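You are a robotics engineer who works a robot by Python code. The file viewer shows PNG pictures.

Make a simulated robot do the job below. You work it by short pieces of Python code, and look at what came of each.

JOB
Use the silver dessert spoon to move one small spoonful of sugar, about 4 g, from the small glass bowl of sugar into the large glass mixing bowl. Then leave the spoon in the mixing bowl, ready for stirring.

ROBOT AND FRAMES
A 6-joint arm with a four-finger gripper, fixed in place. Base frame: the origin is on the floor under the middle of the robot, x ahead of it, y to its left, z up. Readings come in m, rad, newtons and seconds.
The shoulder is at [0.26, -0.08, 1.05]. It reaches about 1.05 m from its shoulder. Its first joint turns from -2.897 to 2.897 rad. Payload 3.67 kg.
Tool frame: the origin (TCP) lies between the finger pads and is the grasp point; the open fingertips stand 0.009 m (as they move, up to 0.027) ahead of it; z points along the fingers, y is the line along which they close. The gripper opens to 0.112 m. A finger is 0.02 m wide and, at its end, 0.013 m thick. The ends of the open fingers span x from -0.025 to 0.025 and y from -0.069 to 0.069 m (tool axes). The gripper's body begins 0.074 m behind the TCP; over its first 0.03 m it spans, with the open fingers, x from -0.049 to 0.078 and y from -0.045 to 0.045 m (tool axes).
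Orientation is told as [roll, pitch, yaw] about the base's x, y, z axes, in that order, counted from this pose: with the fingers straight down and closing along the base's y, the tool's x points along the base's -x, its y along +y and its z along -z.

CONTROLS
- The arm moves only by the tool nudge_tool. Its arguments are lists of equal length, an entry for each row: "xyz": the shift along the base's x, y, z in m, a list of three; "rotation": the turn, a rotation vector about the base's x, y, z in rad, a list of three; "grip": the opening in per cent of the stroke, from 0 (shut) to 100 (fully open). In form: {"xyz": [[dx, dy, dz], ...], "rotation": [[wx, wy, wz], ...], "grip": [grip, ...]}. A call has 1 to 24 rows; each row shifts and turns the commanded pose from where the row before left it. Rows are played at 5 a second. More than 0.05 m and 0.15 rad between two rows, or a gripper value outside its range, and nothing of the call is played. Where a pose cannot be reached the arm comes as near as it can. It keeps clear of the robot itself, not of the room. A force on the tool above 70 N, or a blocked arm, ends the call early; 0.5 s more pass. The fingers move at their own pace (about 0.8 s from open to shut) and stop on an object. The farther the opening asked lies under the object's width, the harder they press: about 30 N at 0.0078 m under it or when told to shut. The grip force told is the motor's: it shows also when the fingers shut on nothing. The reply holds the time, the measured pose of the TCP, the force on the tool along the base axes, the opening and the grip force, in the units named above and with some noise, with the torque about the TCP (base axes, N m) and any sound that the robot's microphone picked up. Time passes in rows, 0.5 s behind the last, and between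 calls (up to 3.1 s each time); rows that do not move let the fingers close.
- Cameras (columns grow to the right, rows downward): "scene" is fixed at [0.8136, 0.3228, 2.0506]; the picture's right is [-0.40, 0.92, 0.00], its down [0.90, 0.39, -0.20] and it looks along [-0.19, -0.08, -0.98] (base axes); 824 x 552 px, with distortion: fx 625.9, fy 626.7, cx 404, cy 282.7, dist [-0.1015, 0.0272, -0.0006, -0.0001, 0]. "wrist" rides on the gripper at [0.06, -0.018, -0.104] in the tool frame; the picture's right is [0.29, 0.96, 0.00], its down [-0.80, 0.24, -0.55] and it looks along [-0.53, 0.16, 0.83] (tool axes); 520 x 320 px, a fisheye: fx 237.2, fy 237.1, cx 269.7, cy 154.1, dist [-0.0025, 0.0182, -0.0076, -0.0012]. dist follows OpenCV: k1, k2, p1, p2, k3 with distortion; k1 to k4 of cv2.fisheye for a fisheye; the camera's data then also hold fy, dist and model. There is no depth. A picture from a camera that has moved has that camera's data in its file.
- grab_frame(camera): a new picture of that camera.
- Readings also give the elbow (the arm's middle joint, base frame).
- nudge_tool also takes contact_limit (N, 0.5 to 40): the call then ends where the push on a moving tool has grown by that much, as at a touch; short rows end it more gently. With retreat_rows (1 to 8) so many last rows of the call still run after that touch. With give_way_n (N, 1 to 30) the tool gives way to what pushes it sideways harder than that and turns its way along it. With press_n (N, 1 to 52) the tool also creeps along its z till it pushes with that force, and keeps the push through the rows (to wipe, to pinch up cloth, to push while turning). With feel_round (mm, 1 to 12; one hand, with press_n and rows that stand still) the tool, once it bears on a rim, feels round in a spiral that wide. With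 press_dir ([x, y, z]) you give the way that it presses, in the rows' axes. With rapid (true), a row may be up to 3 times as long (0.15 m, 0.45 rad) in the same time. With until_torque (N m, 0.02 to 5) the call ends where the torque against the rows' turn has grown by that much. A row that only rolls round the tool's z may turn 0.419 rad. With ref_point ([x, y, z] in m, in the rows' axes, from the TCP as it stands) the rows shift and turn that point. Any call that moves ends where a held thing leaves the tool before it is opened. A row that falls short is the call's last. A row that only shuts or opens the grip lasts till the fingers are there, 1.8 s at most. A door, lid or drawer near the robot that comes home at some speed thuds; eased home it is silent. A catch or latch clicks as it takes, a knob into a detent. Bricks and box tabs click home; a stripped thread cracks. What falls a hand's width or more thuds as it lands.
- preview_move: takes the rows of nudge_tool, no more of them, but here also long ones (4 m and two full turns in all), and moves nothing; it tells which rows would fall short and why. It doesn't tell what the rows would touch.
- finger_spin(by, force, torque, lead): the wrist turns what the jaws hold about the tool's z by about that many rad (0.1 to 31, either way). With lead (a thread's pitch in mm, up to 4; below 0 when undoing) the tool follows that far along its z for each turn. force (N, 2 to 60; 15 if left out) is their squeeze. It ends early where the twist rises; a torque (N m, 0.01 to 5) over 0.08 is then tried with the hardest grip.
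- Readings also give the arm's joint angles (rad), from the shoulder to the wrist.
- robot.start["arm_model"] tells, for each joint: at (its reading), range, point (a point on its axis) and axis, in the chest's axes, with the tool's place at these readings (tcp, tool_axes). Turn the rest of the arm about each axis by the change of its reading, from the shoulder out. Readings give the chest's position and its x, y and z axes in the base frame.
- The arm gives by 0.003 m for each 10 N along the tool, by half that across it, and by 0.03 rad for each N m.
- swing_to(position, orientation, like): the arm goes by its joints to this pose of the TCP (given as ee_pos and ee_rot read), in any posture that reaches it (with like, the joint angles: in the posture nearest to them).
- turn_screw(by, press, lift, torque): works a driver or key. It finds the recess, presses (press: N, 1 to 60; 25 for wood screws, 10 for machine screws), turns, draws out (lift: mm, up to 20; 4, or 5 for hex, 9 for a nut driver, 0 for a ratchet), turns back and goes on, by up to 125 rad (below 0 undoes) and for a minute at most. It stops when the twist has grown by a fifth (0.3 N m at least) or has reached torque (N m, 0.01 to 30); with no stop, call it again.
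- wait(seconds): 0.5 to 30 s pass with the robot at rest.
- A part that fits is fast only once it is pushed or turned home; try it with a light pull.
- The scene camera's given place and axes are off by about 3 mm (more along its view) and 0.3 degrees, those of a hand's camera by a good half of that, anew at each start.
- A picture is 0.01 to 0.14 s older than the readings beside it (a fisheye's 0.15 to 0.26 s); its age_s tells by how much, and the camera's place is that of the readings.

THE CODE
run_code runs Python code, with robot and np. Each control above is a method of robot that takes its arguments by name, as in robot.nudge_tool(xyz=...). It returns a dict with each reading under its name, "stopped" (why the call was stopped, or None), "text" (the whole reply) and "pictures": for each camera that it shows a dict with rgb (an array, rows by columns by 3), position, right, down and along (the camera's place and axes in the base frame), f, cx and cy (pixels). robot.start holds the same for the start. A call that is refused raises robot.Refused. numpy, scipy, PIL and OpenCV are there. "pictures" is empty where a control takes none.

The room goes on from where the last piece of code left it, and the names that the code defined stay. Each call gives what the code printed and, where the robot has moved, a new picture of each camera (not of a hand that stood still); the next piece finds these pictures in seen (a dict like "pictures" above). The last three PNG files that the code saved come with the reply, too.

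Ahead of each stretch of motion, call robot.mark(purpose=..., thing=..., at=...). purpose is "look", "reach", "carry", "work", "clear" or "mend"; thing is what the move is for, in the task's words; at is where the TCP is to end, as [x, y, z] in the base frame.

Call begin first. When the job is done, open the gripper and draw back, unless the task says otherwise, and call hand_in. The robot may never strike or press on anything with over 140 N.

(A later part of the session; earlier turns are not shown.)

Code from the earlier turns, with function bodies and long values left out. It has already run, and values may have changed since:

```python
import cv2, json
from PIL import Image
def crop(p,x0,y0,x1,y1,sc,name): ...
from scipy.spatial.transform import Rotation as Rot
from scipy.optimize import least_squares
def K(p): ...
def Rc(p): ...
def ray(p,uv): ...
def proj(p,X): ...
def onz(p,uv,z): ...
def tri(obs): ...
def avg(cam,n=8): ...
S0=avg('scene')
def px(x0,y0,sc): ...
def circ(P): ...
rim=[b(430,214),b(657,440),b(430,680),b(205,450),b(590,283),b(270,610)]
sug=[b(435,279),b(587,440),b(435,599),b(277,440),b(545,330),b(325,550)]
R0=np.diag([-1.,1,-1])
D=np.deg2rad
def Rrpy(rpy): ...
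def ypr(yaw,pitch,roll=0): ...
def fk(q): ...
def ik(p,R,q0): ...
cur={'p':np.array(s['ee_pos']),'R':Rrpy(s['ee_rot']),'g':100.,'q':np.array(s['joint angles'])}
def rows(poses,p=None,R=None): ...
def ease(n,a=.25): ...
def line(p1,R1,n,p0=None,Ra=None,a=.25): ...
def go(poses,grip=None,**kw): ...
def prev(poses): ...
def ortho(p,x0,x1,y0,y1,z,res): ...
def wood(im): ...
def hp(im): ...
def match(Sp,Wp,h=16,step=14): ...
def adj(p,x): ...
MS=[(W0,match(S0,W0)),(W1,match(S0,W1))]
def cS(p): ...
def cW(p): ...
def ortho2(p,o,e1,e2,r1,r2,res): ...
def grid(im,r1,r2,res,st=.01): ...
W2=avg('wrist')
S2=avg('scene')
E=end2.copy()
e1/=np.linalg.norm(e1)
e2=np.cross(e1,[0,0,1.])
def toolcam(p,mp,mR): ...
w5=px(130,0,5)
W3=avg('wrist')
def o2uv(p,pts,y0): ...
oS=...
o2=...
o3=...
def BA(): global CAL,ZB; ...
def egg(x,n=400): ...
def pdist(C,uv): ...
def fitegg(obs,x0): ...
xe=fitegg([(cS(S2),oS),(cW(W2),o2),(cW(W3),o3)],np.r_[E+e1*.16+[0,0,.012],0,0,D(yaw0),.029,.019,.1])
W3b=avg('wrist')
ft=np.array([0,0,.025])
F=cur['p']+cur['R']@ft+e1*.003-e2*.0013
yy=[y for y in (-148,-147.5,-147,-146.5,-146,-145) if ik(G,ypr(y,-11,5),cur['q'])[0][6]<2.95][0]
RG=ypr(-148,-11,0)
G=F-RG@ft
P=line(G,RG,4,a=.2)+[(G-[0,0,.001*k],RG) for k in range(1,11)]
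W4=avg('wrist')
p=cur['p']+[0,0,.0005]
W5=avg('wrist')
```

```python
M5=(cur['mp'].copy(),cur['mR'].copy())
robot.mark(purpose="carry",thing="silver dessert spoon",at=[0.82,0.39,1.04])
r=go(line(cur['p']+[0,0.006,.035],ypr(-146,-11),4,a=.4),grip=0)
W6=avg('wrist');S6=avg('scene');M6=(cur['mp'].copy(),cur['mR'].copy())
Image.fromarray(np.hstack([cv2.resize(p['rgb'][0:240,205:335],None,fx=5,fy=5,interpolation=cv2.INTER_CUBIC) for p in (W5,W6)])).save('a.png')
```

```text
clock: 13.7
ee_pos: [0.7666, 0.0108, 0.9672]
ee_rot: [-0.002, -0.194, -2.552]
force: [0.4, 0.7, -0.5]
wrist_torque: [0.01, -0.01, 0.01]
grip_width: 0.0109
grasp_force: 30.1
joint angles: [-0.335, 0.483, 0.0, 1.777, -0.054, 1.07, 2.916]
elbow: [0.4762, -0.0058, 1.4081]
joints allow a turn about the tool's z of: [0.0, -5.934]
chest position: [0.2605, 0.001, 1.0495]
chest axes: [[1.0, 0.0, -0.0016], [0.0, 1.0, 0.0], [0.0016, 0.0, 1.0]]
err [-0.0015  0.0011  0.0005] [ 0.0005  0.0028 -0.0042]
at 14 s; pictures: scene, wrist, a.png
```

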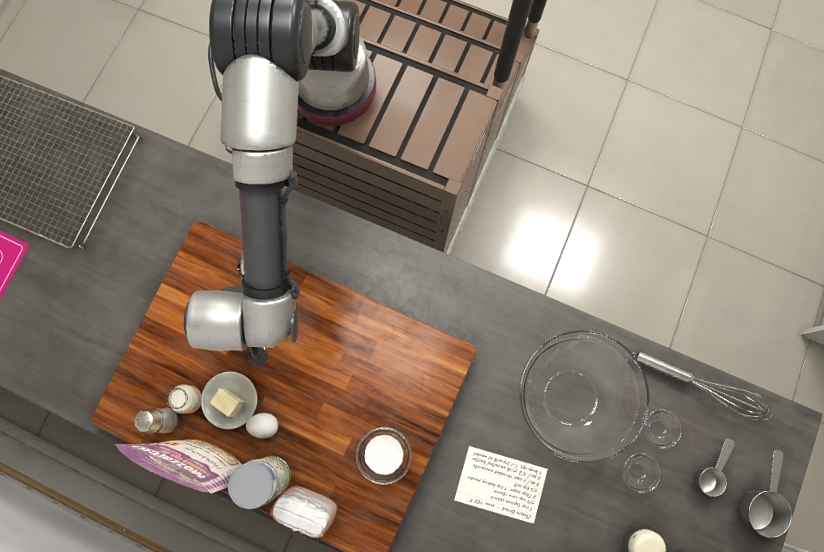

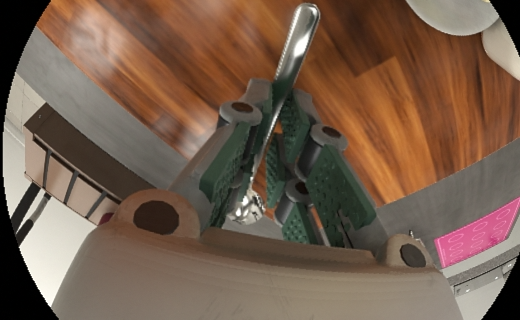

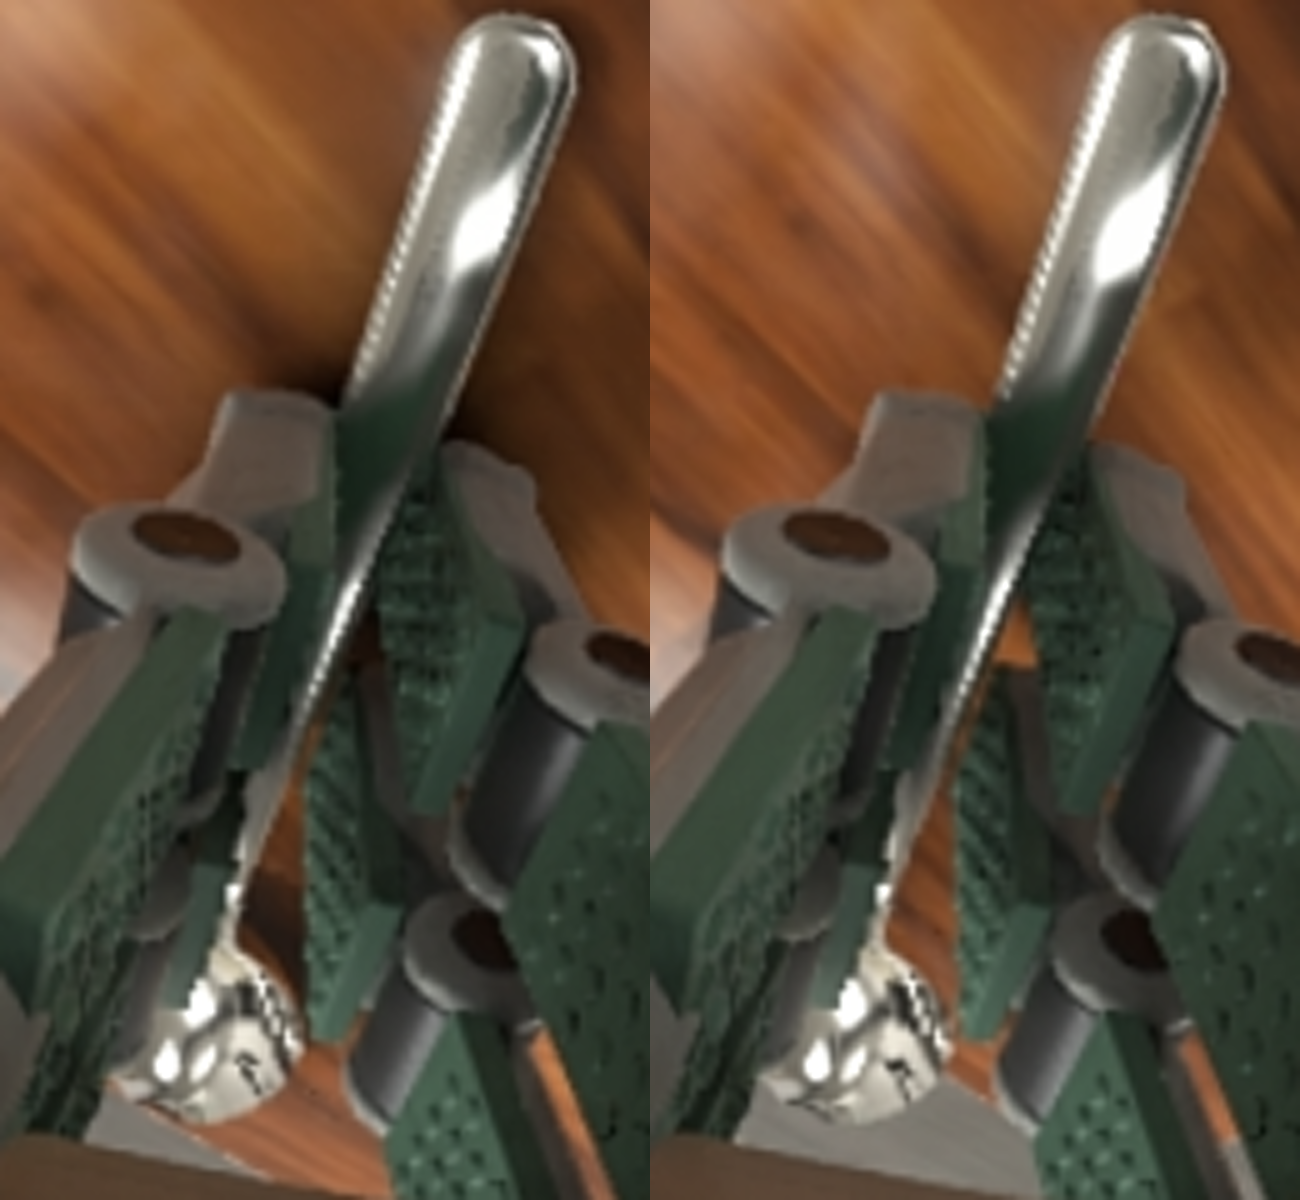

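```python
o4=np.array([w5(*q) for q in [(462,1010),(470,1055),(495,1095),(535,1120),(580,1127),(630,1112),(668,1075),(681,1035),(668,990),(640,958),(540,926)]])
o5=np.array([w5(*q) for q in [(490,1092),(530,1118),(575,1124),(625,1110),(665,1075),(681,1035),(668,995),(640,963)]])
MS.append((W4,match(S0,W4,step=10)));MS.append((W5,match(S0,W5,step=10)));MS.append((W6,match(S0,W6,step=10)));print([len(m_[1]) for m_ in MS]);BA()
xe4=fitegg([(cS(S2),oS),(cW(W2),o2),(cW(W3),o3),(cW(W4),o4)],xe)
def fitpose(obs,x0,sig):
    o=least_squares(lambda x:np.concatenate([pdist(proj(p,egg(np.r_[x,x0[6:]])),uv)/.4 for p,uv in obs]+[(x-x0[:6])/sig]),x0[:6],x_scale=[.001]*3+[.03]*3)
    print(o.x[:3],np.degrees(o.x[3:6]),np.sqrt(np.mean(o.fun**2)),np.sqrt(np.diag(np.linalg.inv(o.jac.T@o.jac))));return np.r_[o.x,x0[6:]]
for p,uv in [(W2,o2),(W3,o3),(W4,o4),(W5,o5)]: xe5=fitpose([(cW(p),uv)],xe4,np.array([.002,.002,.0005,.2,.02,.02]))
mp,mR=M5
Rsp=mR.T@Rot.from_euler('xyz',xe4[3:6]).as_matrix();csp=mR.T@(xe5[:3]-mp);print(csp,Rsp)
def tool_from(cpos,yaw,pitch,roll=0,ref=(0,0,0)):
    Rs=Rot.from_euler('xyz',D([roll,pitch,yaw])).as_matrix();R=Rs@Rsp.T
    return np.array(cpos)-Rs@np.array(ref)-R@csp,R
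qs=np.array([-.7,.6,0,1.3,0,1.2,-.5])
for yaw in (40,55,70,85,100):
    print('yaw',yaw)
    for pit,z in ((0,.97),(30,.925),(50,.935),(60,.94)):
        p,R=tool_from((.894,.319,z),yaw,pit);q,e=ik(p,R,qs);print('  sugar',pit,q,round(e,3))
    for pit,ro,z in ((0,0,1.0),(35,0,.89),(25,70,.94),(25,-60,.94)):
        p,R=tool_from((.664,.598,z),yaw,pit,ro);q,e=ik(p,R,qs);print('  mix',pit,ro,q,round(e,3))
```

```text
[27, 21, 7, 10, 10, 12, 10]
[-0.0011  0.0006 -0.0003 -0.0003 -0.0006 -0.0018  0.0007  0.0005  0.0004  0.0003  0.0007  0.0012  0.9016] 0.0018905402682558123 1.4104752156448153
[[-0.0001  0.0001  0.      0.001   0.      0.0005]
 [ 0.     -0.0001 -0.0004  0.0001 -0.0003  0.0009]
 [ 0.0004 -0.0002  0.0001  0.0003  0.0021  0.0009]
 [-0.0006  0.      0.0003 -0.0006 -0.002  -0.0014]
 [ 0.0003 -0.0002 -0.      0.0007  0.0016 -0.0002]
 [-0.0001  0.0002 -0.     -0.0007 -0.0008  0.0002]
 [ 0.0001  0.0001  0.     -0.0006  0.0002  0.0003]]
[-0.1 -0.1 -0.1 -0.3  0.1 -0.2  0.   0.2  0.  -0.1  0.1 -0.1  0.5  0.5 -0.   0.1 -0.1 -0.2 -0.4 -0.1]
[ 0.6883 -0.0467  0.9144] [  16.7249   -0.183  -148.3328] [0.0295 0.0194 0.1681] 0.7188799714378102 [0.0003 0.0002 0.0003 0.0136 0.0133 0.0131 0.0004 0.0001 0.0177]
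[ 0.688  -0.047   0.9149] [  17.1871    0.4017 -147.2364] 1.0478441385821644 [0.0004 0.0002 0.0005 0.0135 0.0088 0.0121]
[ 0.6882 -0.0466  0.9141] [  17.5723    0.441  -148.9562] 0.5445742140845584 [0.0005 0.0004 0.0004 0.0217 0.0089 0.0175]
[ 0.6883 -0.0479  0.914 ] [  13.4875   -1.3403 -148.2656] 0.903091799667609 [0.0006 0.0005 0.0004 0.0215 0.0081 0.0179]
[ 0.689  -0.0478  0.9145] [  11.4194   -1.0829 -148.425 ] 0.3954288133472235 [0.0007 0.0007 0.0005 0.0377 0.0092 0.019 ]
[-0.0885  0.0013  0.0365] [[-0.9808 -0.0662 -0.1833]
 [-0.0105  0.9571 -0.2896]
 [ 0.1946 -0.2821 -0.9394]]
yaw 40
  sugar 0 [-0.7491  0.5671  0.      1.6632 -0.4306  0.7703  0.3018] 0.0
  sugar 30 [-0.7446  0.9368  0.      0.9629 -0.2702  1.5741 -0.0245] 0.0
  sugar 50 [-0.7471  1.2958  0.      0.2556 -0.345   2.1838 -0.249 ] 0.036
  sugar 60 [-0.7545  1.3129  0.      0.263  -0.4024  2.2748 -0.328 ] 0.073
  mix 0 0 [-1.2889  0.7461  0.      1.2454 -0.3798  1.1723  0.7041] 0.0
  mix 35 0 [-1.1906  1.3285  0.      0.2153 -0.0886  2.0264  0.3374] 0.032
  mix 25 70 [-0.8393  0.8525  0.      1.1308  0.9659  1.2848  0.0866] 0.0
  mix 25 -60 [-1.4012  1.476   0.      0.3492 -1.0802  2.0516  0.0591] 0.002
yaw 55
  sugar 0 [-0.6878  0.5474  0.      1.6877 -0.3615  0.666  -0.053 ] 0.0
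  sugar 30 [-0.7398  0.8752  0.      1.0969 -0.3508  1.4287 -0.2399] 0.0
  sugar 50 [-0.7654  1.298   0.      0.2776 -0.4852  2.0973 -0.5049] 0.015
  sugar 60 [-0.783   1.3176  0.      0.2892 -0.5766  2.1741 -0.5836] 0.049
  mix 0 0 [-1.2508  0.6684  0.      1.3902 -0.3945  1.0077  0.4514] 0.0
  mix 35 0 [-1.2019  1.3308  0.      0.2358 -0.2102  1.9936  0.0629] 0.018
  mix 25 70 [-0.8224  0.9982  0.      0.8438  0.8784  1.5789  0.0392] 0.0
  mix 25 -60 [-1.4142  1.0847  0.      1.1727 -1.1115  1.6563  0.3495] 0.0
yaw 70
  sugar 0 [-0.6237  0.5575  0.      1.6467 -0.2125  0.6209 -0.4841] 0.0
  sugar 30 [-0.7281  0.825   0.      1.2048 -0.4194  1.2814 -0.4534] 0.0
  sugar 50 [-0.7796  1.1565  0.      0.5834 -0.5592  1.859  -0.6466] 0.0
  sugar 60 [-0.8026  1.319   0.      0.3076 -0.7001  2.0598 -0.7979] 0.022
  mix 0 0 [-1.1997  0.6214  0.      1.4708 -0.3694  0.8735  0.1524] 0.0
  mix 35 0 [-1.2063  1.3322  0.      0.2531 -0.3137  1.9378 -0.2013] 0.002
  mix 25 70 [-0.8214  1.2619  0.      0.2984  0.8527  1.9594  0.0833] 0.0
  mix 25 -60 [-1.3869  0.9149  0.      1.5423 -1.3232  1.3958  0.4647] 0.0
yaw 85
  sugar 0 [-0.5613  0.5959  0.      1.5467 -0.0239  0.6503 -0.9452] 0.0
  sugar 30 [-0.7102  0.7866  0.      1.2861 -0.4709  1.1354 -0.6729] 0.0
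  sugar 50 [-0.7897  0.9944  0.      0.9226 -0.6389  1.5757 -0.7491] 0.0
  sugar 60 [-0.8191  1.1644  0.      0.6338 -0.7511  1.8092 -0.8674] 0.0
  mix 0 0 [-1.1407  0.6061  0.      1.4849 -0.2862  0.7836 -0.2059] 0.0
  mix 35 0 [-1.2081  1.1316  0.      0.6831 -0.3839  1.6378 -0.3693] 0.0
  mix 25 70 [-0.8328  1.3693  0.      0.0689  0.819   2.1541 -0.0092] 0.04
  mix 25 -60 [-1.3131  0.7938  0.      1.8047 -1.6338  1.1907  0.5908] 0.0
yaw 100
  sugar 0 [-0.5068  0.6592  0.      1.4035  0.1371  0.7462 -1.363 ] 0.0
  sugar 30 [-0.6877  0.7608  0.      1.3387 -0.4968  0.9958 -0.9086] 0.0
  sugar 50 [-0.7889  0.8844  0.      1.1506 -0.7297  1.3318 -0.8624] 0.0
  sugar 60 [-0.8299  0.9714  0.      1.0329 -0.8349  1.4958 -0.888 ] 0.0
  mix 0 0 [-1.0795  0.623   0.      1.4319 -0.1471  0.757  -0.6151] 0.0
  mix 35 0 [-1.2033  1.0376  0.      0.8861 -0.4563  1.4341 -0.5575] 0.0
  mix 25 70 [-0.865   1.3615  0.      0.0883  0.6819  2.2341 -0.2491] 0.083
  mix 25 -60 [-1.1879  0.7125  0.      1.9686 -2.0374  1.0329  0.7324] 0.0
at 14 s; pictures: none, as the robot has not moved
```

```python
ra,rb,rs=(.115,.2),(-.03,.03),.00012
O_=E.copy();O_[2]=.9143
ims=[grid(ortho2(cW(p),O_,e1,e2,ra,rb,rs),ra,rb,rs) for p in (W2,W3,W3b,W4,W5)]
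q6=dict(cW(W5));q6['rgb']=W6['rgb'];ims.append(grid(ortho2(q6,O_,e1,e2,ra,rb,rs),ra,rb,rs))
Image.fromarray(np.vstack([np.hstack(ims[i:i+2]) for i in (0,2,4)])).save('a.png');print(ims[0].shape)
```

```text
(500, 709, 3)
at 14 s; pictures: a.png
```

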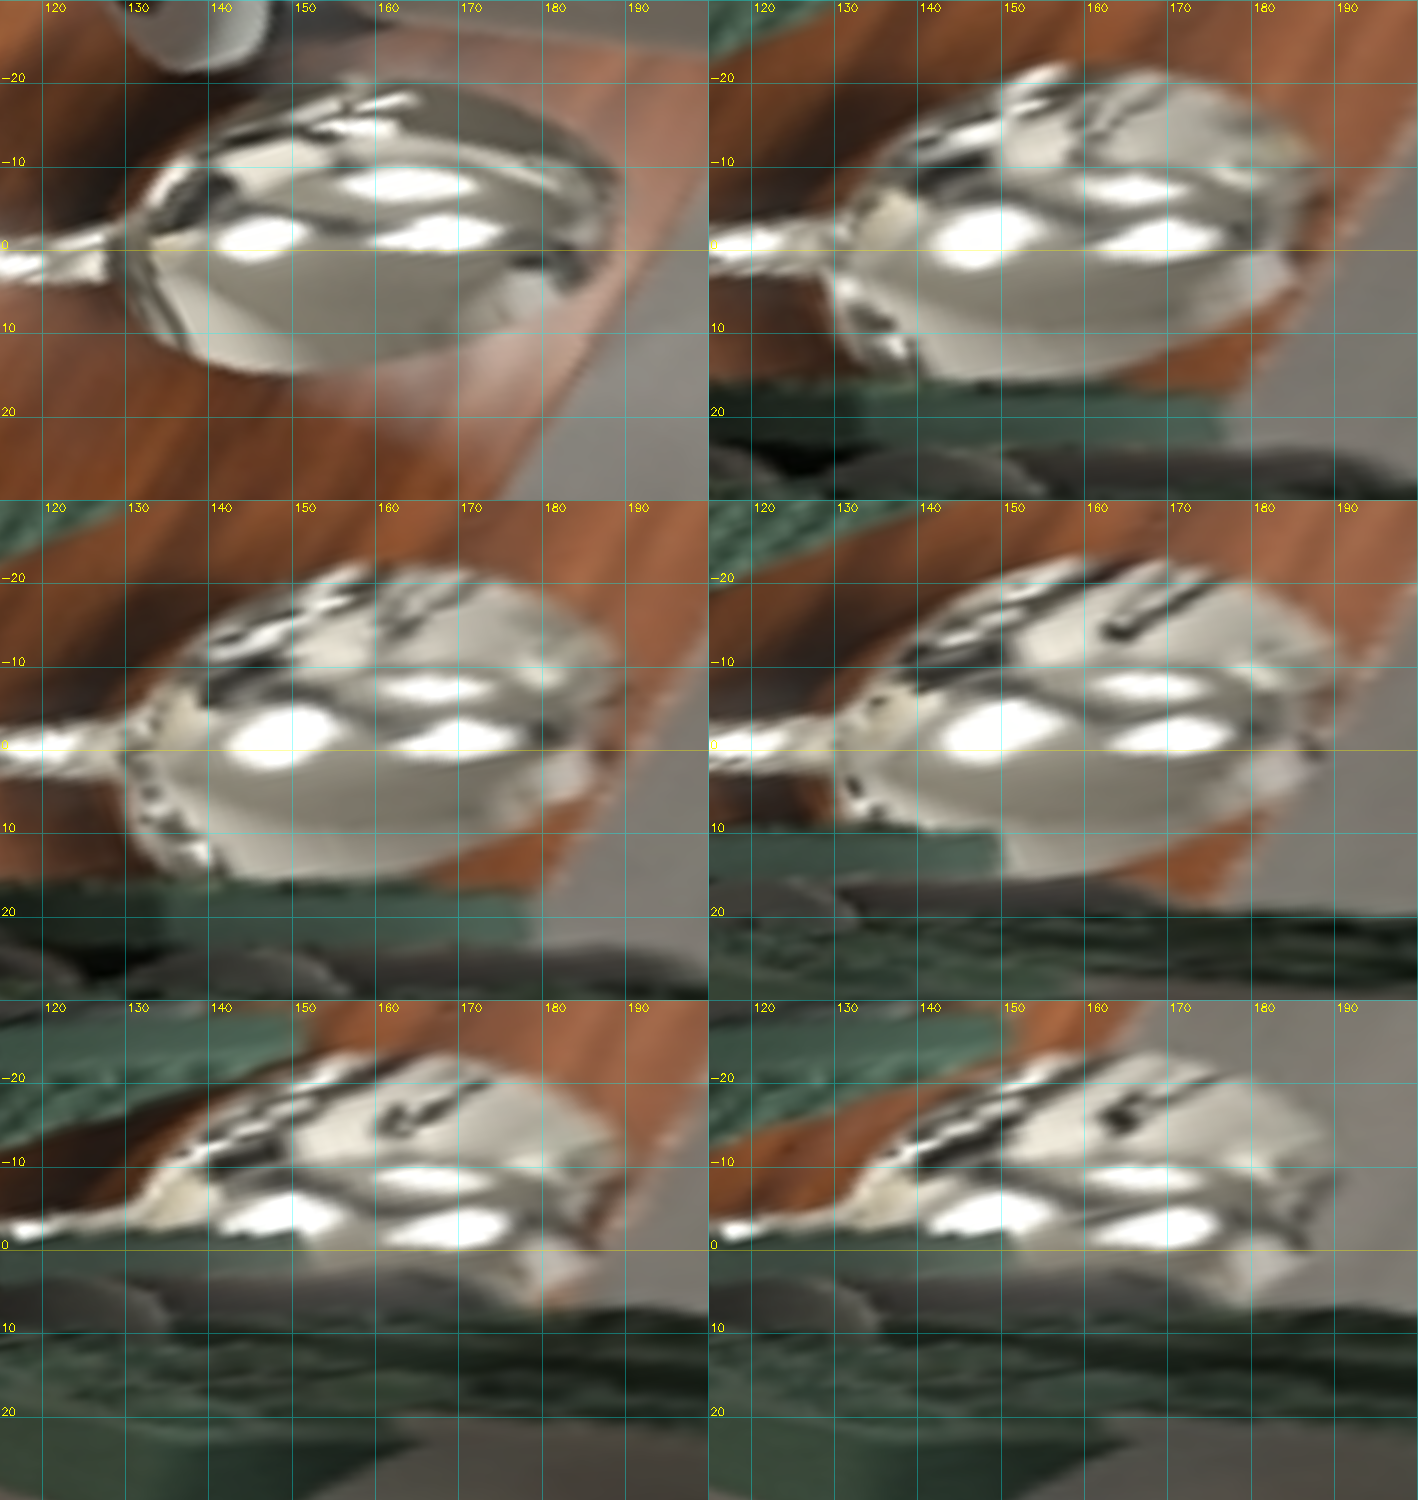

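```python
cw=E+e1*.1595+e2*(-.003);cw[2]=.9145
Rsp=mR.T@Rot.from_euler('xyz',D([15,1,-147.8])).as_matrix();csp=mR.T@(cw-mp);print(csp)
TC=toolcam(cW(W5),mp,mR)
def wcam(p,R):
    q=dict(TC);q['position']=p+R@TC['position'];q['right'],q['down'],q['along']=(R@Rc(TC)).T;return q
def ring(c,r,z,n=60):
    t=np.linspace(0,2*np.pi,n);return np.c_[c[0]+r*np.cos(t),c[1]+r*np.sin(t),z+0*t]
def draw(im,uv,sc=1,x0=0,y0=0,col=(0,255,0)):
    pts=((np.array(uv)-[x0,y0]+.5)*sc-.5)*16;cv2.polylines(im,[pts.astype(np.int32)],False,col,1,cv2.LINE_AA,4)
def eul(R): return np.degrees(Rot.from_matrix(R@R0).as_euler('xyz'))
pA,RA=tool_from((.894,.305,.995),92,40);print(pA,eul(RA))
im=cv2.resize(W6['rgb'],None,fx=2.5,fy=2.5)
for p,R,col in [((.79,.15,1.01),ypr(-10,-11,0),(255,0,0)),((.80,.17,1.01),ypr(0,-11,0),(0,255,0)),((.82,.19,1.01),ypr(15,-11,0),(0,0,255)),((.83,.21,1.01),ypr(20,-8,-3),(255,255,0)),((.85,.22,1.01),ypr(80,-11,-10),(0,255,255)),(pA,RA,(255,0,255))]:
    q=wcam(np.array(p),R)
    draw(im,proj(q,ring((.894,.319),.049,.945)),2.5,col=col);draw(im,proj(q,ring((.894,.319),.025,.902)),2.5,col=col)
Image.fromarray(im).save('a.png')
```

```text
[-0.0882  0.0009  0.0364]
[0.8928 0.2435 1.0679] [-13.0218  27.9813  95.7071]
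at 14 s; pictures: a.png
```

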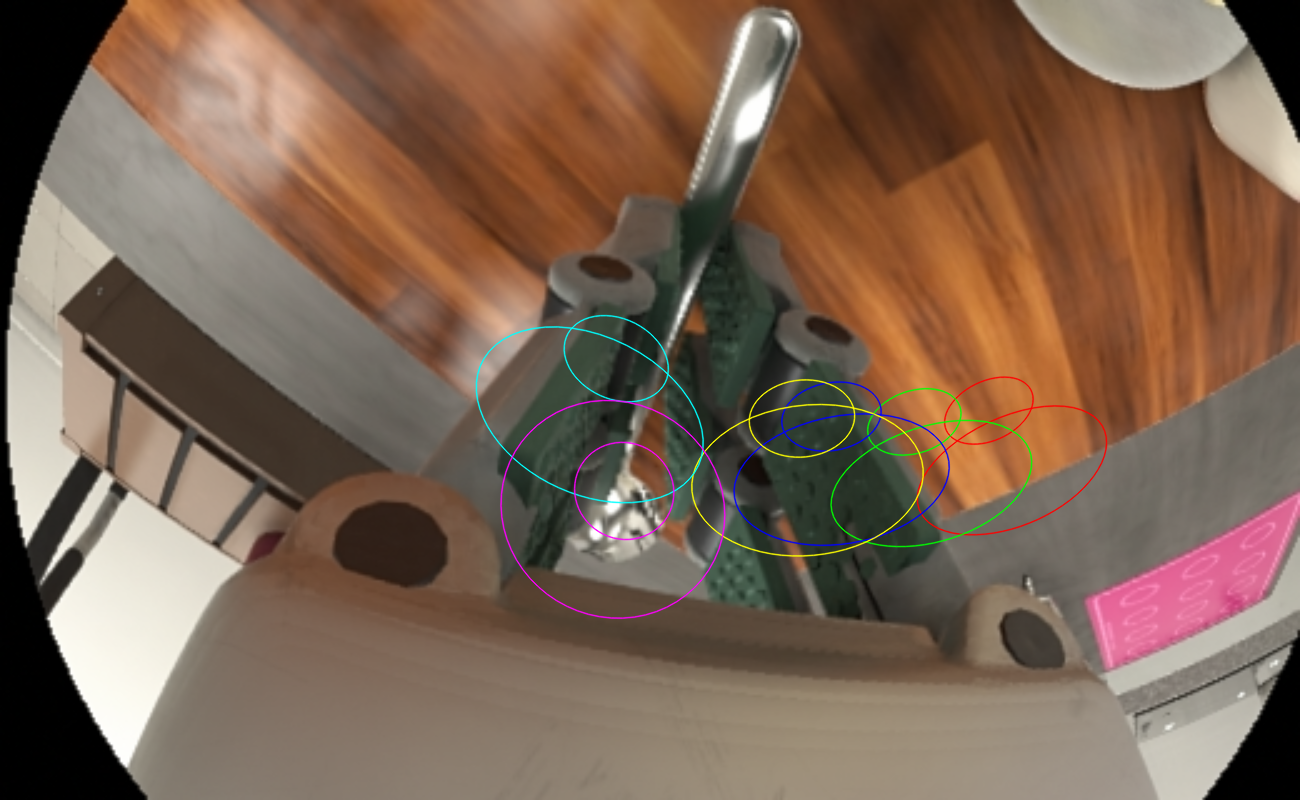

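```python
robot.mark(purpose="carry",thing="silver dessert spoon",at=pA.tolist())
n=20;u=ease(n,.15);p0=cur['p'].copy();p1=np.array([.795,.16,1.015])
P=[(np.r_[(p0+(p1-p0)*t)[:2],p0[2]+(p1[2]-p0[2])*(1-(1-t)**2)],ypr(-146+132*t,-11)) for t in u]
r=go(P,grip=0)
W7=avg('wrist');S7=avg('scene');M7=(cur['mp'].copy(),cur['mR'].copy())
crop(W7,350,130,470,230,11,'a.png')
crop(S7,270,360,430,520,7,'b.png')
```

```text
clock: 18.3
ee_pos: [0.7944, 0.1624, 1.0154]
ee_rot: [-0.001, -0.192, -0.245]
force: [-1.1, 0.2, -0.1]
wrist_torque: [0.02, 0.03, 0.0]
grip_width: 0.0109
grasp_force: 29.5
joint angles: [-0.6, 0.415, 0.0, 1.77, -0.195, 0.838, 0.967]
elbow: [0.4288, 0.0371, 1.4222]
joints allow a turn about the tool's z of: [1.92, -3.84]
chest position: [0.2602, 0.0004, 1.0497]
chest axes: [[1.0, 0.0, -0.0016], [0.0, 1.0, -0.0004], [0.0016, 0.0004, 1.0]]
err [-0.0006  0.0024  0.0004] [-0.001   0.0002 -0.0008]
at 18 s; pictures: scene, wrist, a.png, b.png
```

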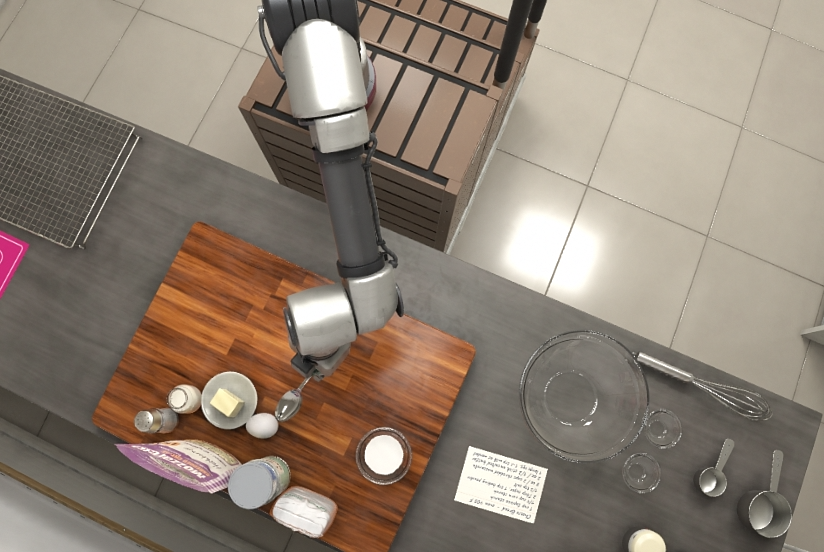

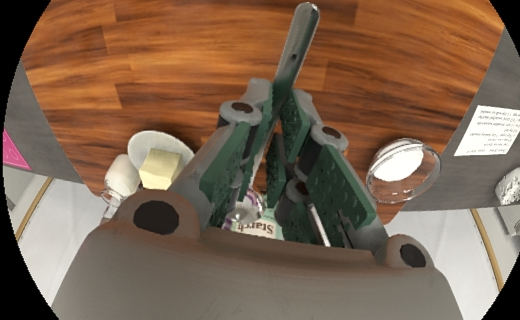

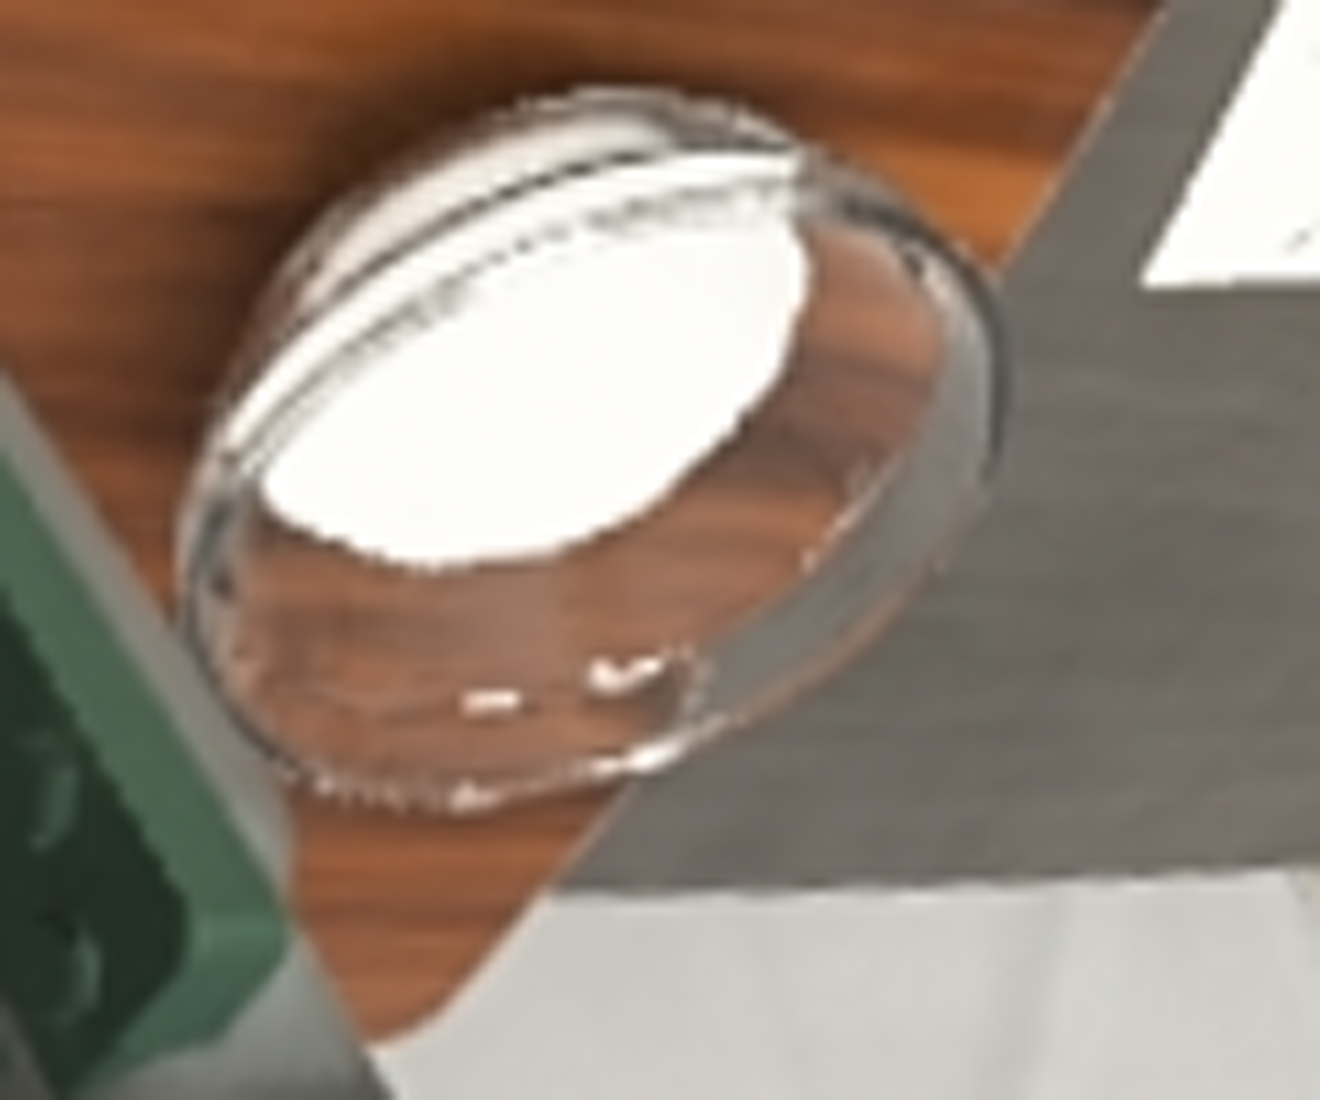

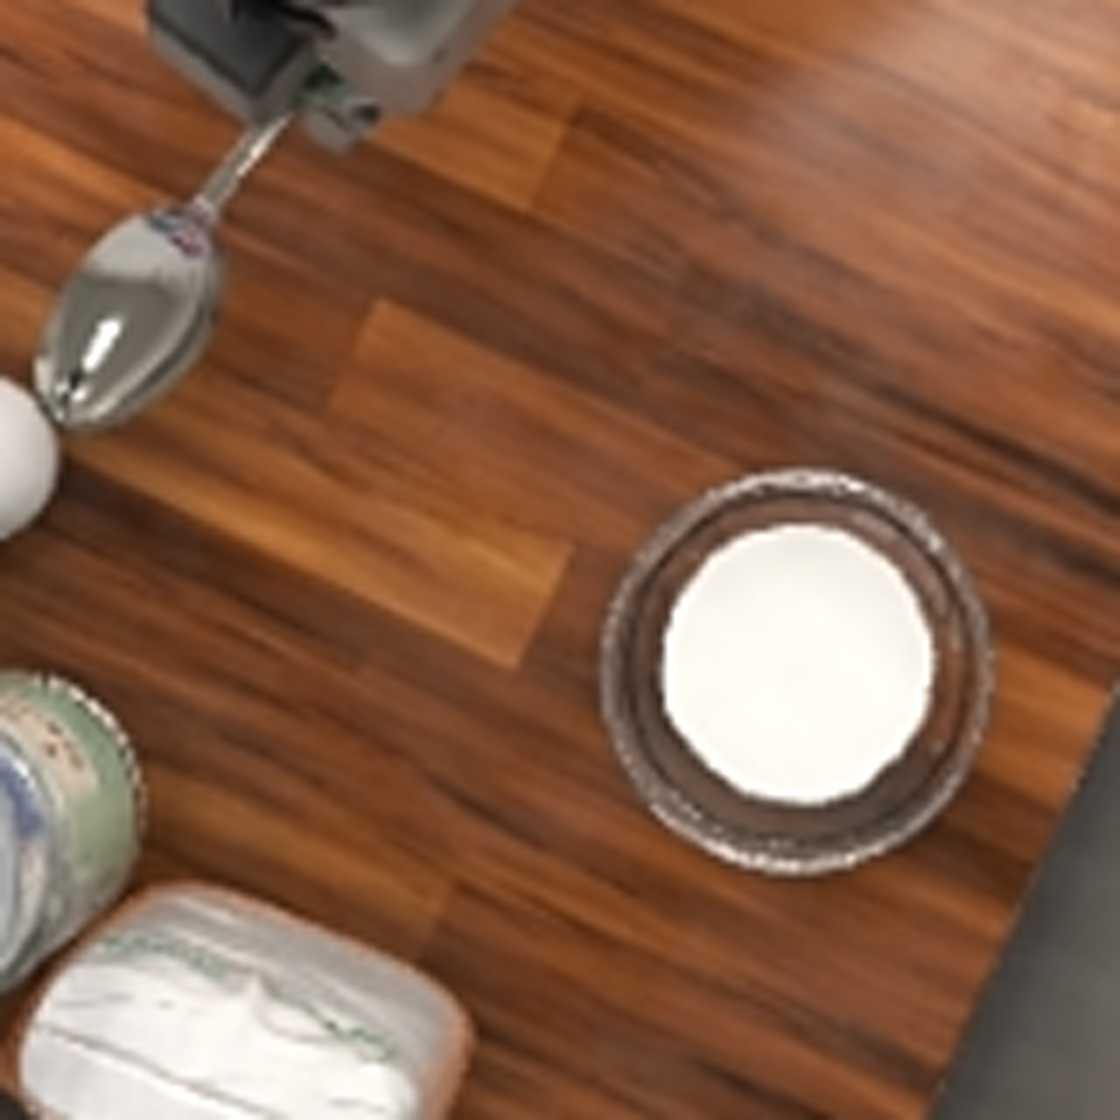

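```python
MS.append((W7,match(S0,W7,step=12)));print(len(MS[-1][1]))
import io,contextlib
with contextlib.redirect_stdout(io.StringIO()): BA()
print(CAL[:13],CAL[-6:])
w7=px(350,130,11);s7=px(270,360,7)
def fitring(obs,x0):
    o=least_squares(lambda x:np.concatenate([pdist(proj(p,ring(x[:2],x[3],x[2],200)),np.array(uv)) for p,uv in obs]),x0,x_scale=.001);print(o.x,np.sqrt(np.mean(o.fun**2)));return o.x
rimW=[w7(*q) for q in [(1008,380),(985,500),(940,575),(850,660),(750,725),(650,772),(480,812),(350,806),(270,765),(205,690)]]
sugW=[w7(*q) for q in [(808,270),(785,365),(735,430),(650,505),(560,550),(430,568),(350,550),(280,518)]]
RIM=fitring([(cS(S0),rim),(cW(W7),rimW)],[.894,.319,.95,.049])
SUG=fitring([(cS(S0),sug),(cW(W7),sugW)],[.894,.319,.92,.034])
im=cv2.resize(W7['rgb'][130:230,350:470],None,fx=11,fy=11,interpolation=cv2.INTER_CUBIC)
cb=RIM[:2]
draw(im,proj(cW(W7),ring(cb,RIM[3],RIM[2])),11,350,130);draw(im,proj(cW(W7),ring(SUG[:2],SUG[3],SUG[2])),11,350,130,(255,0,0))
for rr,zz in [(.02,.9016),(.025,.904),(.03,.908),(.035,.914),(.04,.922)]: draw(im,proj(cW(W7),ring(cb,rr,zz)),11,350,130,(0,0,255))
Image.fromarray(im).save('a.png')
def spoon_egg(p,R): return egg(np.r_[0,0,0,0,0,0,.0296,.0195,.15])@(R@Rsp).T+p+R@csp
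im=cv2.resize(S7['rgb'][370:430,265:325],None,fx=14,fy=14,interpolation=cv2.INTER_CUBIC);draw(im,proj(cS(S7),spoon_egg(*M7)),14,265,370)
im2=cv2.resize(W7['rgb'][175:235,215:275],None,fx=14,fy=14,interpolation=cv2.INTER_CUBIC);draw(im2,proj(TC,spoon_egg(np.zeros(3),np.eye(3))),14,215,175)
Image.fromarray(np.hstack([im,im2])).save('b.png')
g=S7['rgb'][425:485,355:415].astype(float).mean(2);g=np.clip((g-230)/25,0,1)*255
g2=W7['rgb'][130:190,368:428].astype(float).mean(2);g2=np.clip((g2-230)/25,0,1)*255
Image.fromarray(cv2.resize(np.hstack([g,g2]).astype(np.uint8),None,fx=12,fy=12,interpolation=cv2.INTER_CUBIC)).save('c.png')
```

```text
20
[-0.0007  0.0007 -0.0021 -0.0006 -0.0005 -0.0013  0.0008  0.0001  0.0002  0.0006  0.0008  0.0015  0.9014] [-0.     -0.0005  0.0002  0.0024  0.0006 -0.0004]
[0.8963 0.3191 0.9435 0.0484] 0.41351350999597475
[0.8964 0.3181 0.9178 0.0343] 0.2918383087043047
at 18 s; pictures: a.png, b.png, c.png
```

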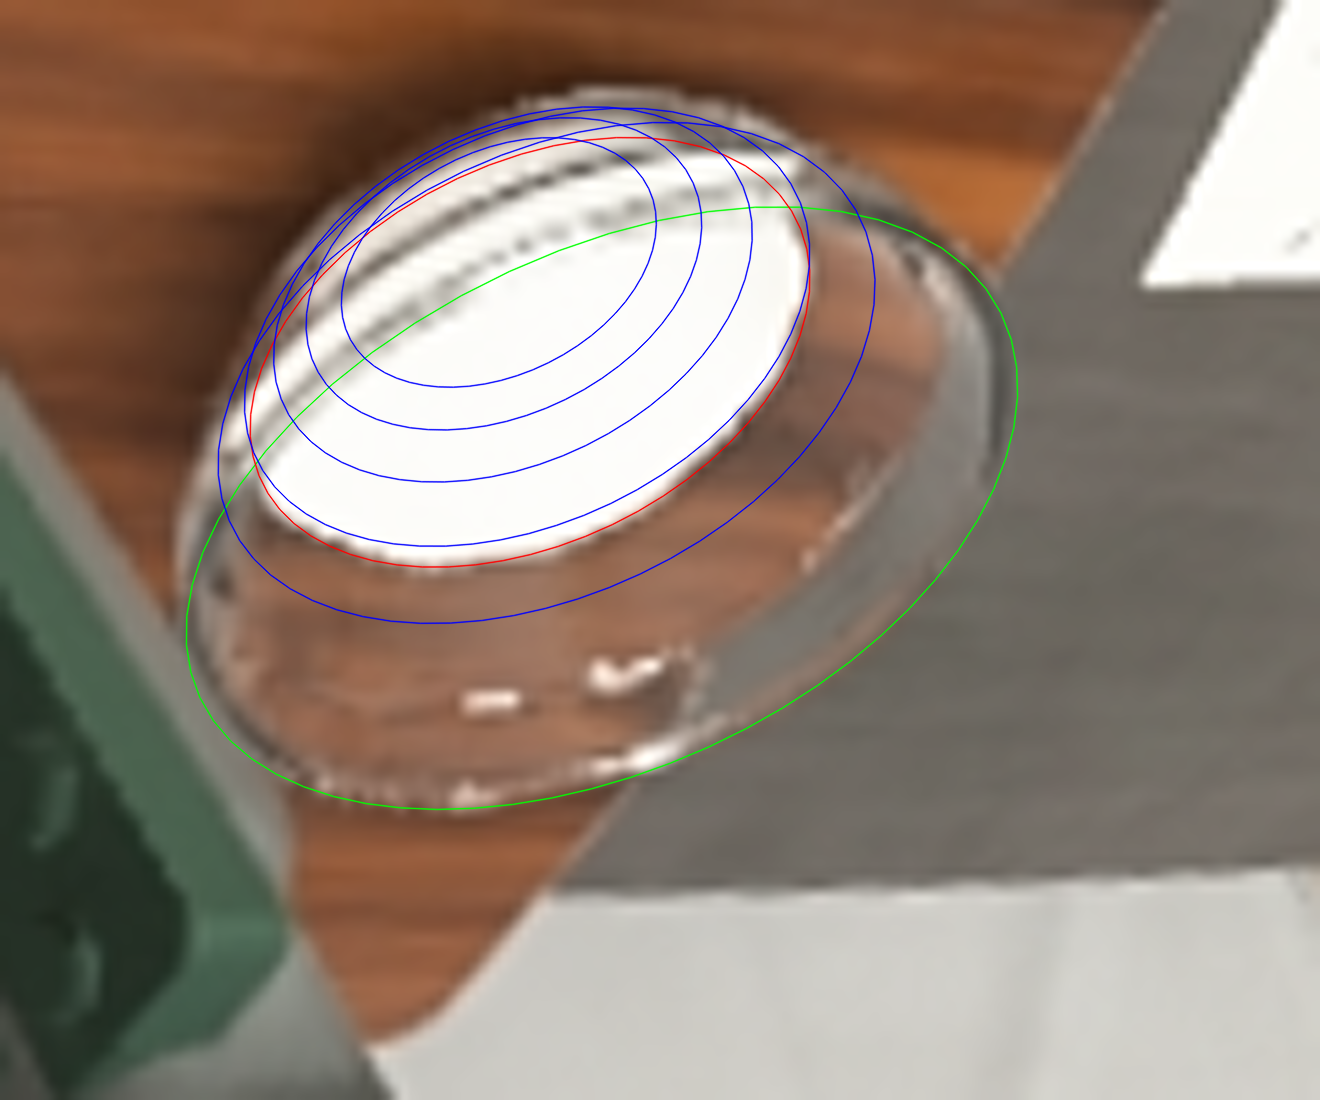

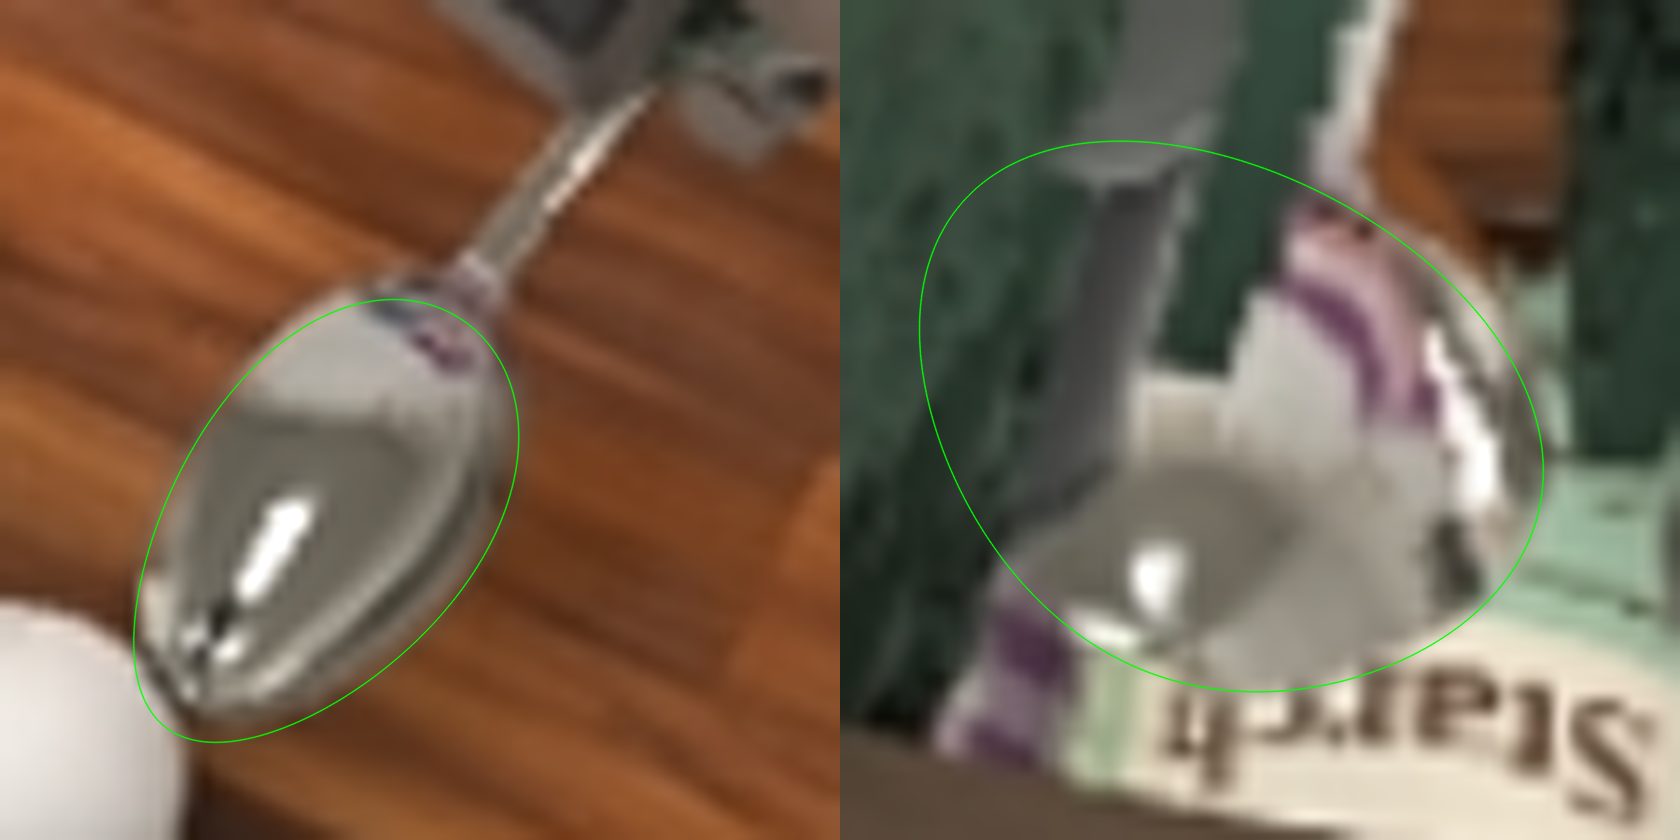

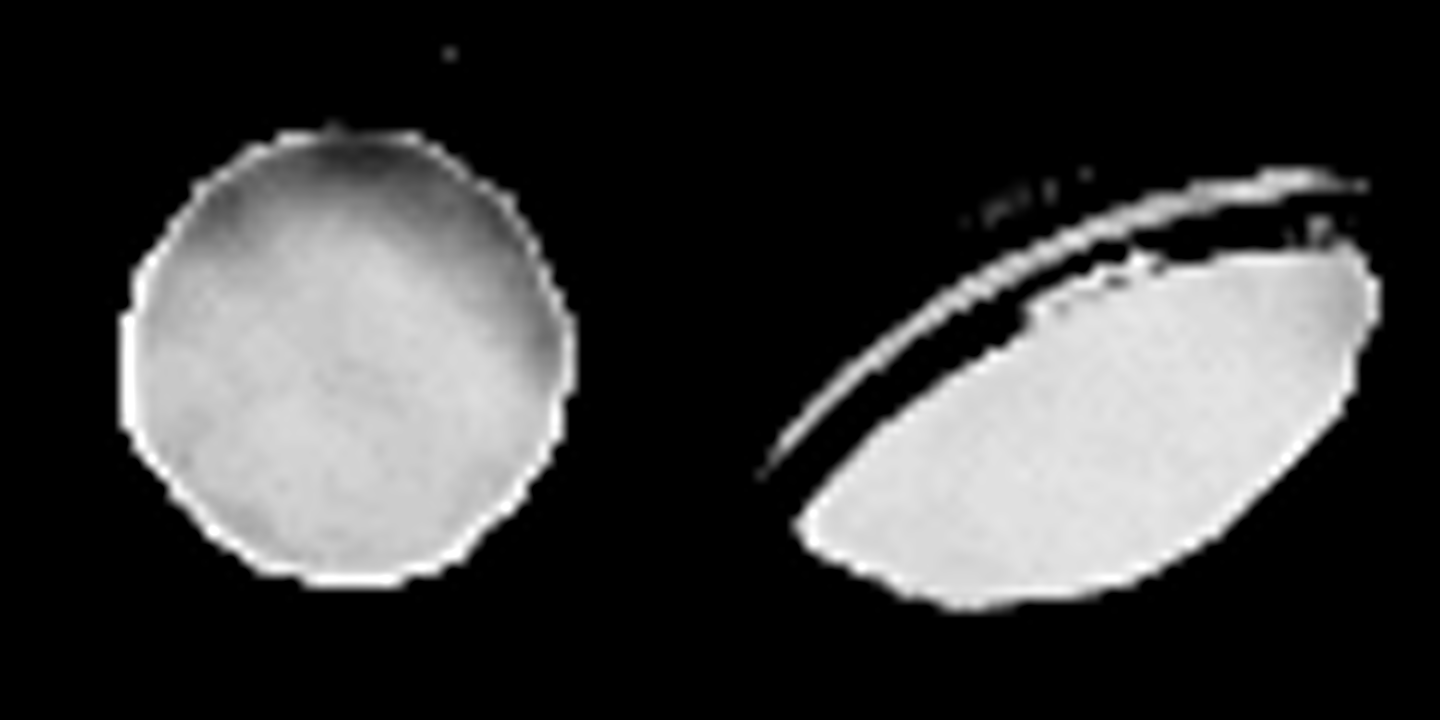

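```python
from scipy.interpolate import PchipInterpolator as PC
SB=np.array([.8957,.3188])
# spoon model (own frame): outer shell + handle
def shell(a_=.0296,b_=.0195,dep=.013,n=14,m=48):
    P=[]
    for rho in np.linspace(0,1,n):
        t=np.linspace(0,2*np.pi,m);k=np.sin(D(62))
        z=-dep*(np.sqrt(1-(rho*k)**2)-np.sqrt(1-k*k))/(1-np.sqrt(1-k*k))
        P.append(np.c_[a_*rho*np.cos(t),b_*rho*np.sin(t)*(1-.15*rho*np.cos(t)),z+0*t])
    return np.vstack(P)
hu=np.array([0,25,40,50,60,80,95,110,125,131])/1000;hh=np.array([2.7,3,5,6.7,8.6,12.5,15.5,17.4,17.3,15.5])/1000;hw=np.array([5,6,6,5.5,5,4,3.3,2.8,3,4])/1000
uu=np.linspace(0,.131,50);hz=np.interp(uu,hu,hh)-.014+(uu-.1595)*np.tan(D(1.5));ww=np.interp(uu,hu,hw)
HND=np.vstack([np.c_[uu-.1595,sg*ww,hz-dz] for sg in (-1,1) for dz in (0,.0027)])
SH=shell();SP=np.vstack([SH,HND]);TIP=np.array([.0296,0,0])
prof=np.array([(0,.9055),(.020,.9055),(.028,.9095),(.0343,.918),(.0395,.928),(.043,.938),(.0445,.944),(.0485,.944),(.0485,.938)])
def dprof(P,c,prof):
    q=np.c_[np.linalg.norm(P[:,:2]-c,axis=1),P[:,2]];return pdist(prof,q)
def sp_world(p,R,P=None): return (SP if P is None else P)@(R@Rsp).T+p+R@csp
FING=np.array([(x,y,z) for x in np.linspace(-.025,.025,6) for y in (-.019,-.006,.006,.019) for z in (.027,.01,-.01)])
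HD=92.
def scoop_pose(s_,z,pit,hd=None):
    hd=HD if hd is None else hd
    h=np.array([np.cos(D(hd)),np.sin(D(hd))]);return tool_from(np.r_[SB+h*s_/1000,z],hd,pit,0,TIP)
KS=[(-10,.962,50),(-9,.935,50),(-6,.918,50),(0,.9095,48),(10,.9092,40),(19,.9105,32),(26,.915,26),(31,.923,19),(33,.936,11),(32,.955,3),(30,.975,0)]
q=qs
for k in KS:
    p,R=scoop_pose(*k);q,e=ik(p,R,q)
    print(k,'shell %.1f handle %.1f fing %.1f low %.4f'%(dprof(sp_world(p,R,SH),SB,prof).min()*1e3,np.abs(dprof(sp_world(p,R,HND),SB,prof)).min()*1e3,np.abs(dprof(FING@R.T+p,SB,prof)).min()*1e3,sp_world(p,R)[:,2].min()),p,q,round(e,4))
```

```text
(-10, 0.962, 50) shell 28.2 handle 61.3 fing 89.0 low 0.9620 [0.8951 0.2419 1.0671] [-0.7513  0.8629  0.      1.0437 -0.6542  1.498  -0.8621] 0.0
(-9, 0.935, 50) shell 8.4 handle 34.3 fing 63.8 low 0.9350 [0.895  0.2429 1.0401] [-0.7522  0.8785  0.      1.085  -0.6573  1.4534 -0.8265] 0.0
(-6, 0.918, 50) shell 2.3 handle 17.3 fing 47.3 low 0.9180 [0.8949 0.2459 1.0231] [-0.7552  0.8952  0.      1.0979 -0.6587  1.4317 -0.8061] 0.0
(0, 0.9095, 48) shell 3.9 handle 8.4 fing 36.1 low 0.9094 [0.8948 0.2482 1.0123] [-0.7522  0.8923  0.      1.1173 -0.6381  1.392  -0.793 ] 0.0
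(10, 0.9092, 40) shell 3.0 handle 7.7 fing 26.8 low 0.9085 [0.895  0.2446 1.0011] [-0.7239  0.8359  0.      1.2007 -0.5561  1.2547 -0.7863] 0.0
(19, 0.9105, 32) shell 3.1 handle 4.7 fing 18.5 low 0.9086 [0.8951 0.2416 0.9898] [-0.6921  0.7873  0.      1.2775 -0.4689  1.1158 -0.7991] 0.0
(26, 0.915, 26) shell 4.9 handle 4.3 fing 13.8 low 0.9118 [0.8951 0.2409 0.9839] [-0.6676  0.7558  0.      1.324  -0.3943  1.0193 -0.8257] 0.0
(31, 0.923, 19) shell 5.2 handle 4.3 fing 11.4 low 0.9179 [0.8952 0.2383 0.9787] [-0.6345  0.7211  0.      1.3746 -0.2932  0.9115 -0.8794] 0.0
(33, 0.936, 11) shell 8.8 handle 6.4 fing 12.1 low 0.9281 [0.8953 0.2336 0.9756] [-0.5911  0.686   0.      1.4218 -0.1493  0.8041 -0.9781] 0.0
(32, 0.955, 3) shell 16.7 handle 14.3 fing 16.7 low 0.9435 [0.8955 0.2282 0.9778] [-0.5423  0.6554  0.      1.4505  0.0324  0.7292 -1.1209] 0.0
(30, 0.975, 0) shell 32.4 handle 30.2 fing 27.8 low 0.9568 [0.8956 0.2252 0.9914] [-0.5211  0.6326  0.      1.4466  0.1075  0.7337 -1.1823] 0.0
at 18 s; pictures: none, as the robot has not moved
```

```python
def seul(R): return np.degrees(Rot.from_matrix(R@Rsp).as_euler('xyz'))
def fromseul(e): return Rot.from_euler('xyz',D(e)).as_matrix()@Rsp.T
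p1,R1=scoop_pose(-8,.958,50);p0=cur['p'].copy();ea=seul(cur['R']);eb=seul(R1)
n=19;u=ease(n,.15);P=[]
for t in u:
    e=ea+(eb-ea)*np.array([t,t**1.4,t]);p=p0+(p1-p0)*np.array([t**1.15,t,1-(1-t)**1.5]);P.append((p,fromseul(e)))
xyz,rot=rows(P);mx=np.linalg.norm(rot,axis=1).max();zl=min(sp_world(*k)[:,2].min() for k in P);xm=max(sp_world(*k)[:,0].max() for k in P);print(mx,zl,xm)
assert mx<.15 and zl>.955 and xm<.955
prev(P)
robot.mark(purpose="carry",thing="silver dessert spoon",at=p1.tolist())
r=go(P,grip=0)
W8=avg('wrist');S8=avg('scene');M8=(cur['mp'].copy(),cur['mR'].copy())
im=cv2.resize(W8['rgb'][120:260,170:330],None,fx=8,fy=8,interpolation=cv2.INTER_CUBIC)
draw(im,proj(cW(W8),ring(RIM[:2],RIM[3],RIM[2])),8,170,120);draw(im,proj(cW(W8),ring(SUG[:2],SUG[3],SUG[2])),8,170,120,(255,0,0));draw(im,proj(TC,spoon_egg(np.zeros(3),np.eye(3))),8,170,120,(0,0,255))
Image.fromarray(im).save('a.png')
```

```text
0.14388487213453843 0.958 0.9333151602307774
every row is in reach
clock: 22.5
ee_pos: [0.8948, 0.2472, 1.0634]
ee_rot: [-0.211, 0.658, 1.678]
force: [-0.1, 0.0, 0.2]
wrist_torque: [0.0, 0.0, 0.0]
grip_width: 0.0109
grasp_force: 30.0
joint angles: [-0.756, 0.855, 0.0, 1.058, -0.651, 1.492, -0.853]
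elbow: [0.5134, 0.1572, 1.299]
joints allow a turn about the tool's z of: [3.84, -2.094]
chest position: [0.2618, 0.0001, 1.049]
chest axes: [[1.0, 0.0001, -0.0017], [-0.0001, 1.0, -0.0009], [0.0017, 0.0009, 1.0]]
err [-0.0002  0.0033  0.0003] [ 0.0043  0.0021 -0.0014]
at 22 s; pictures: scene, wrist, a.png
```

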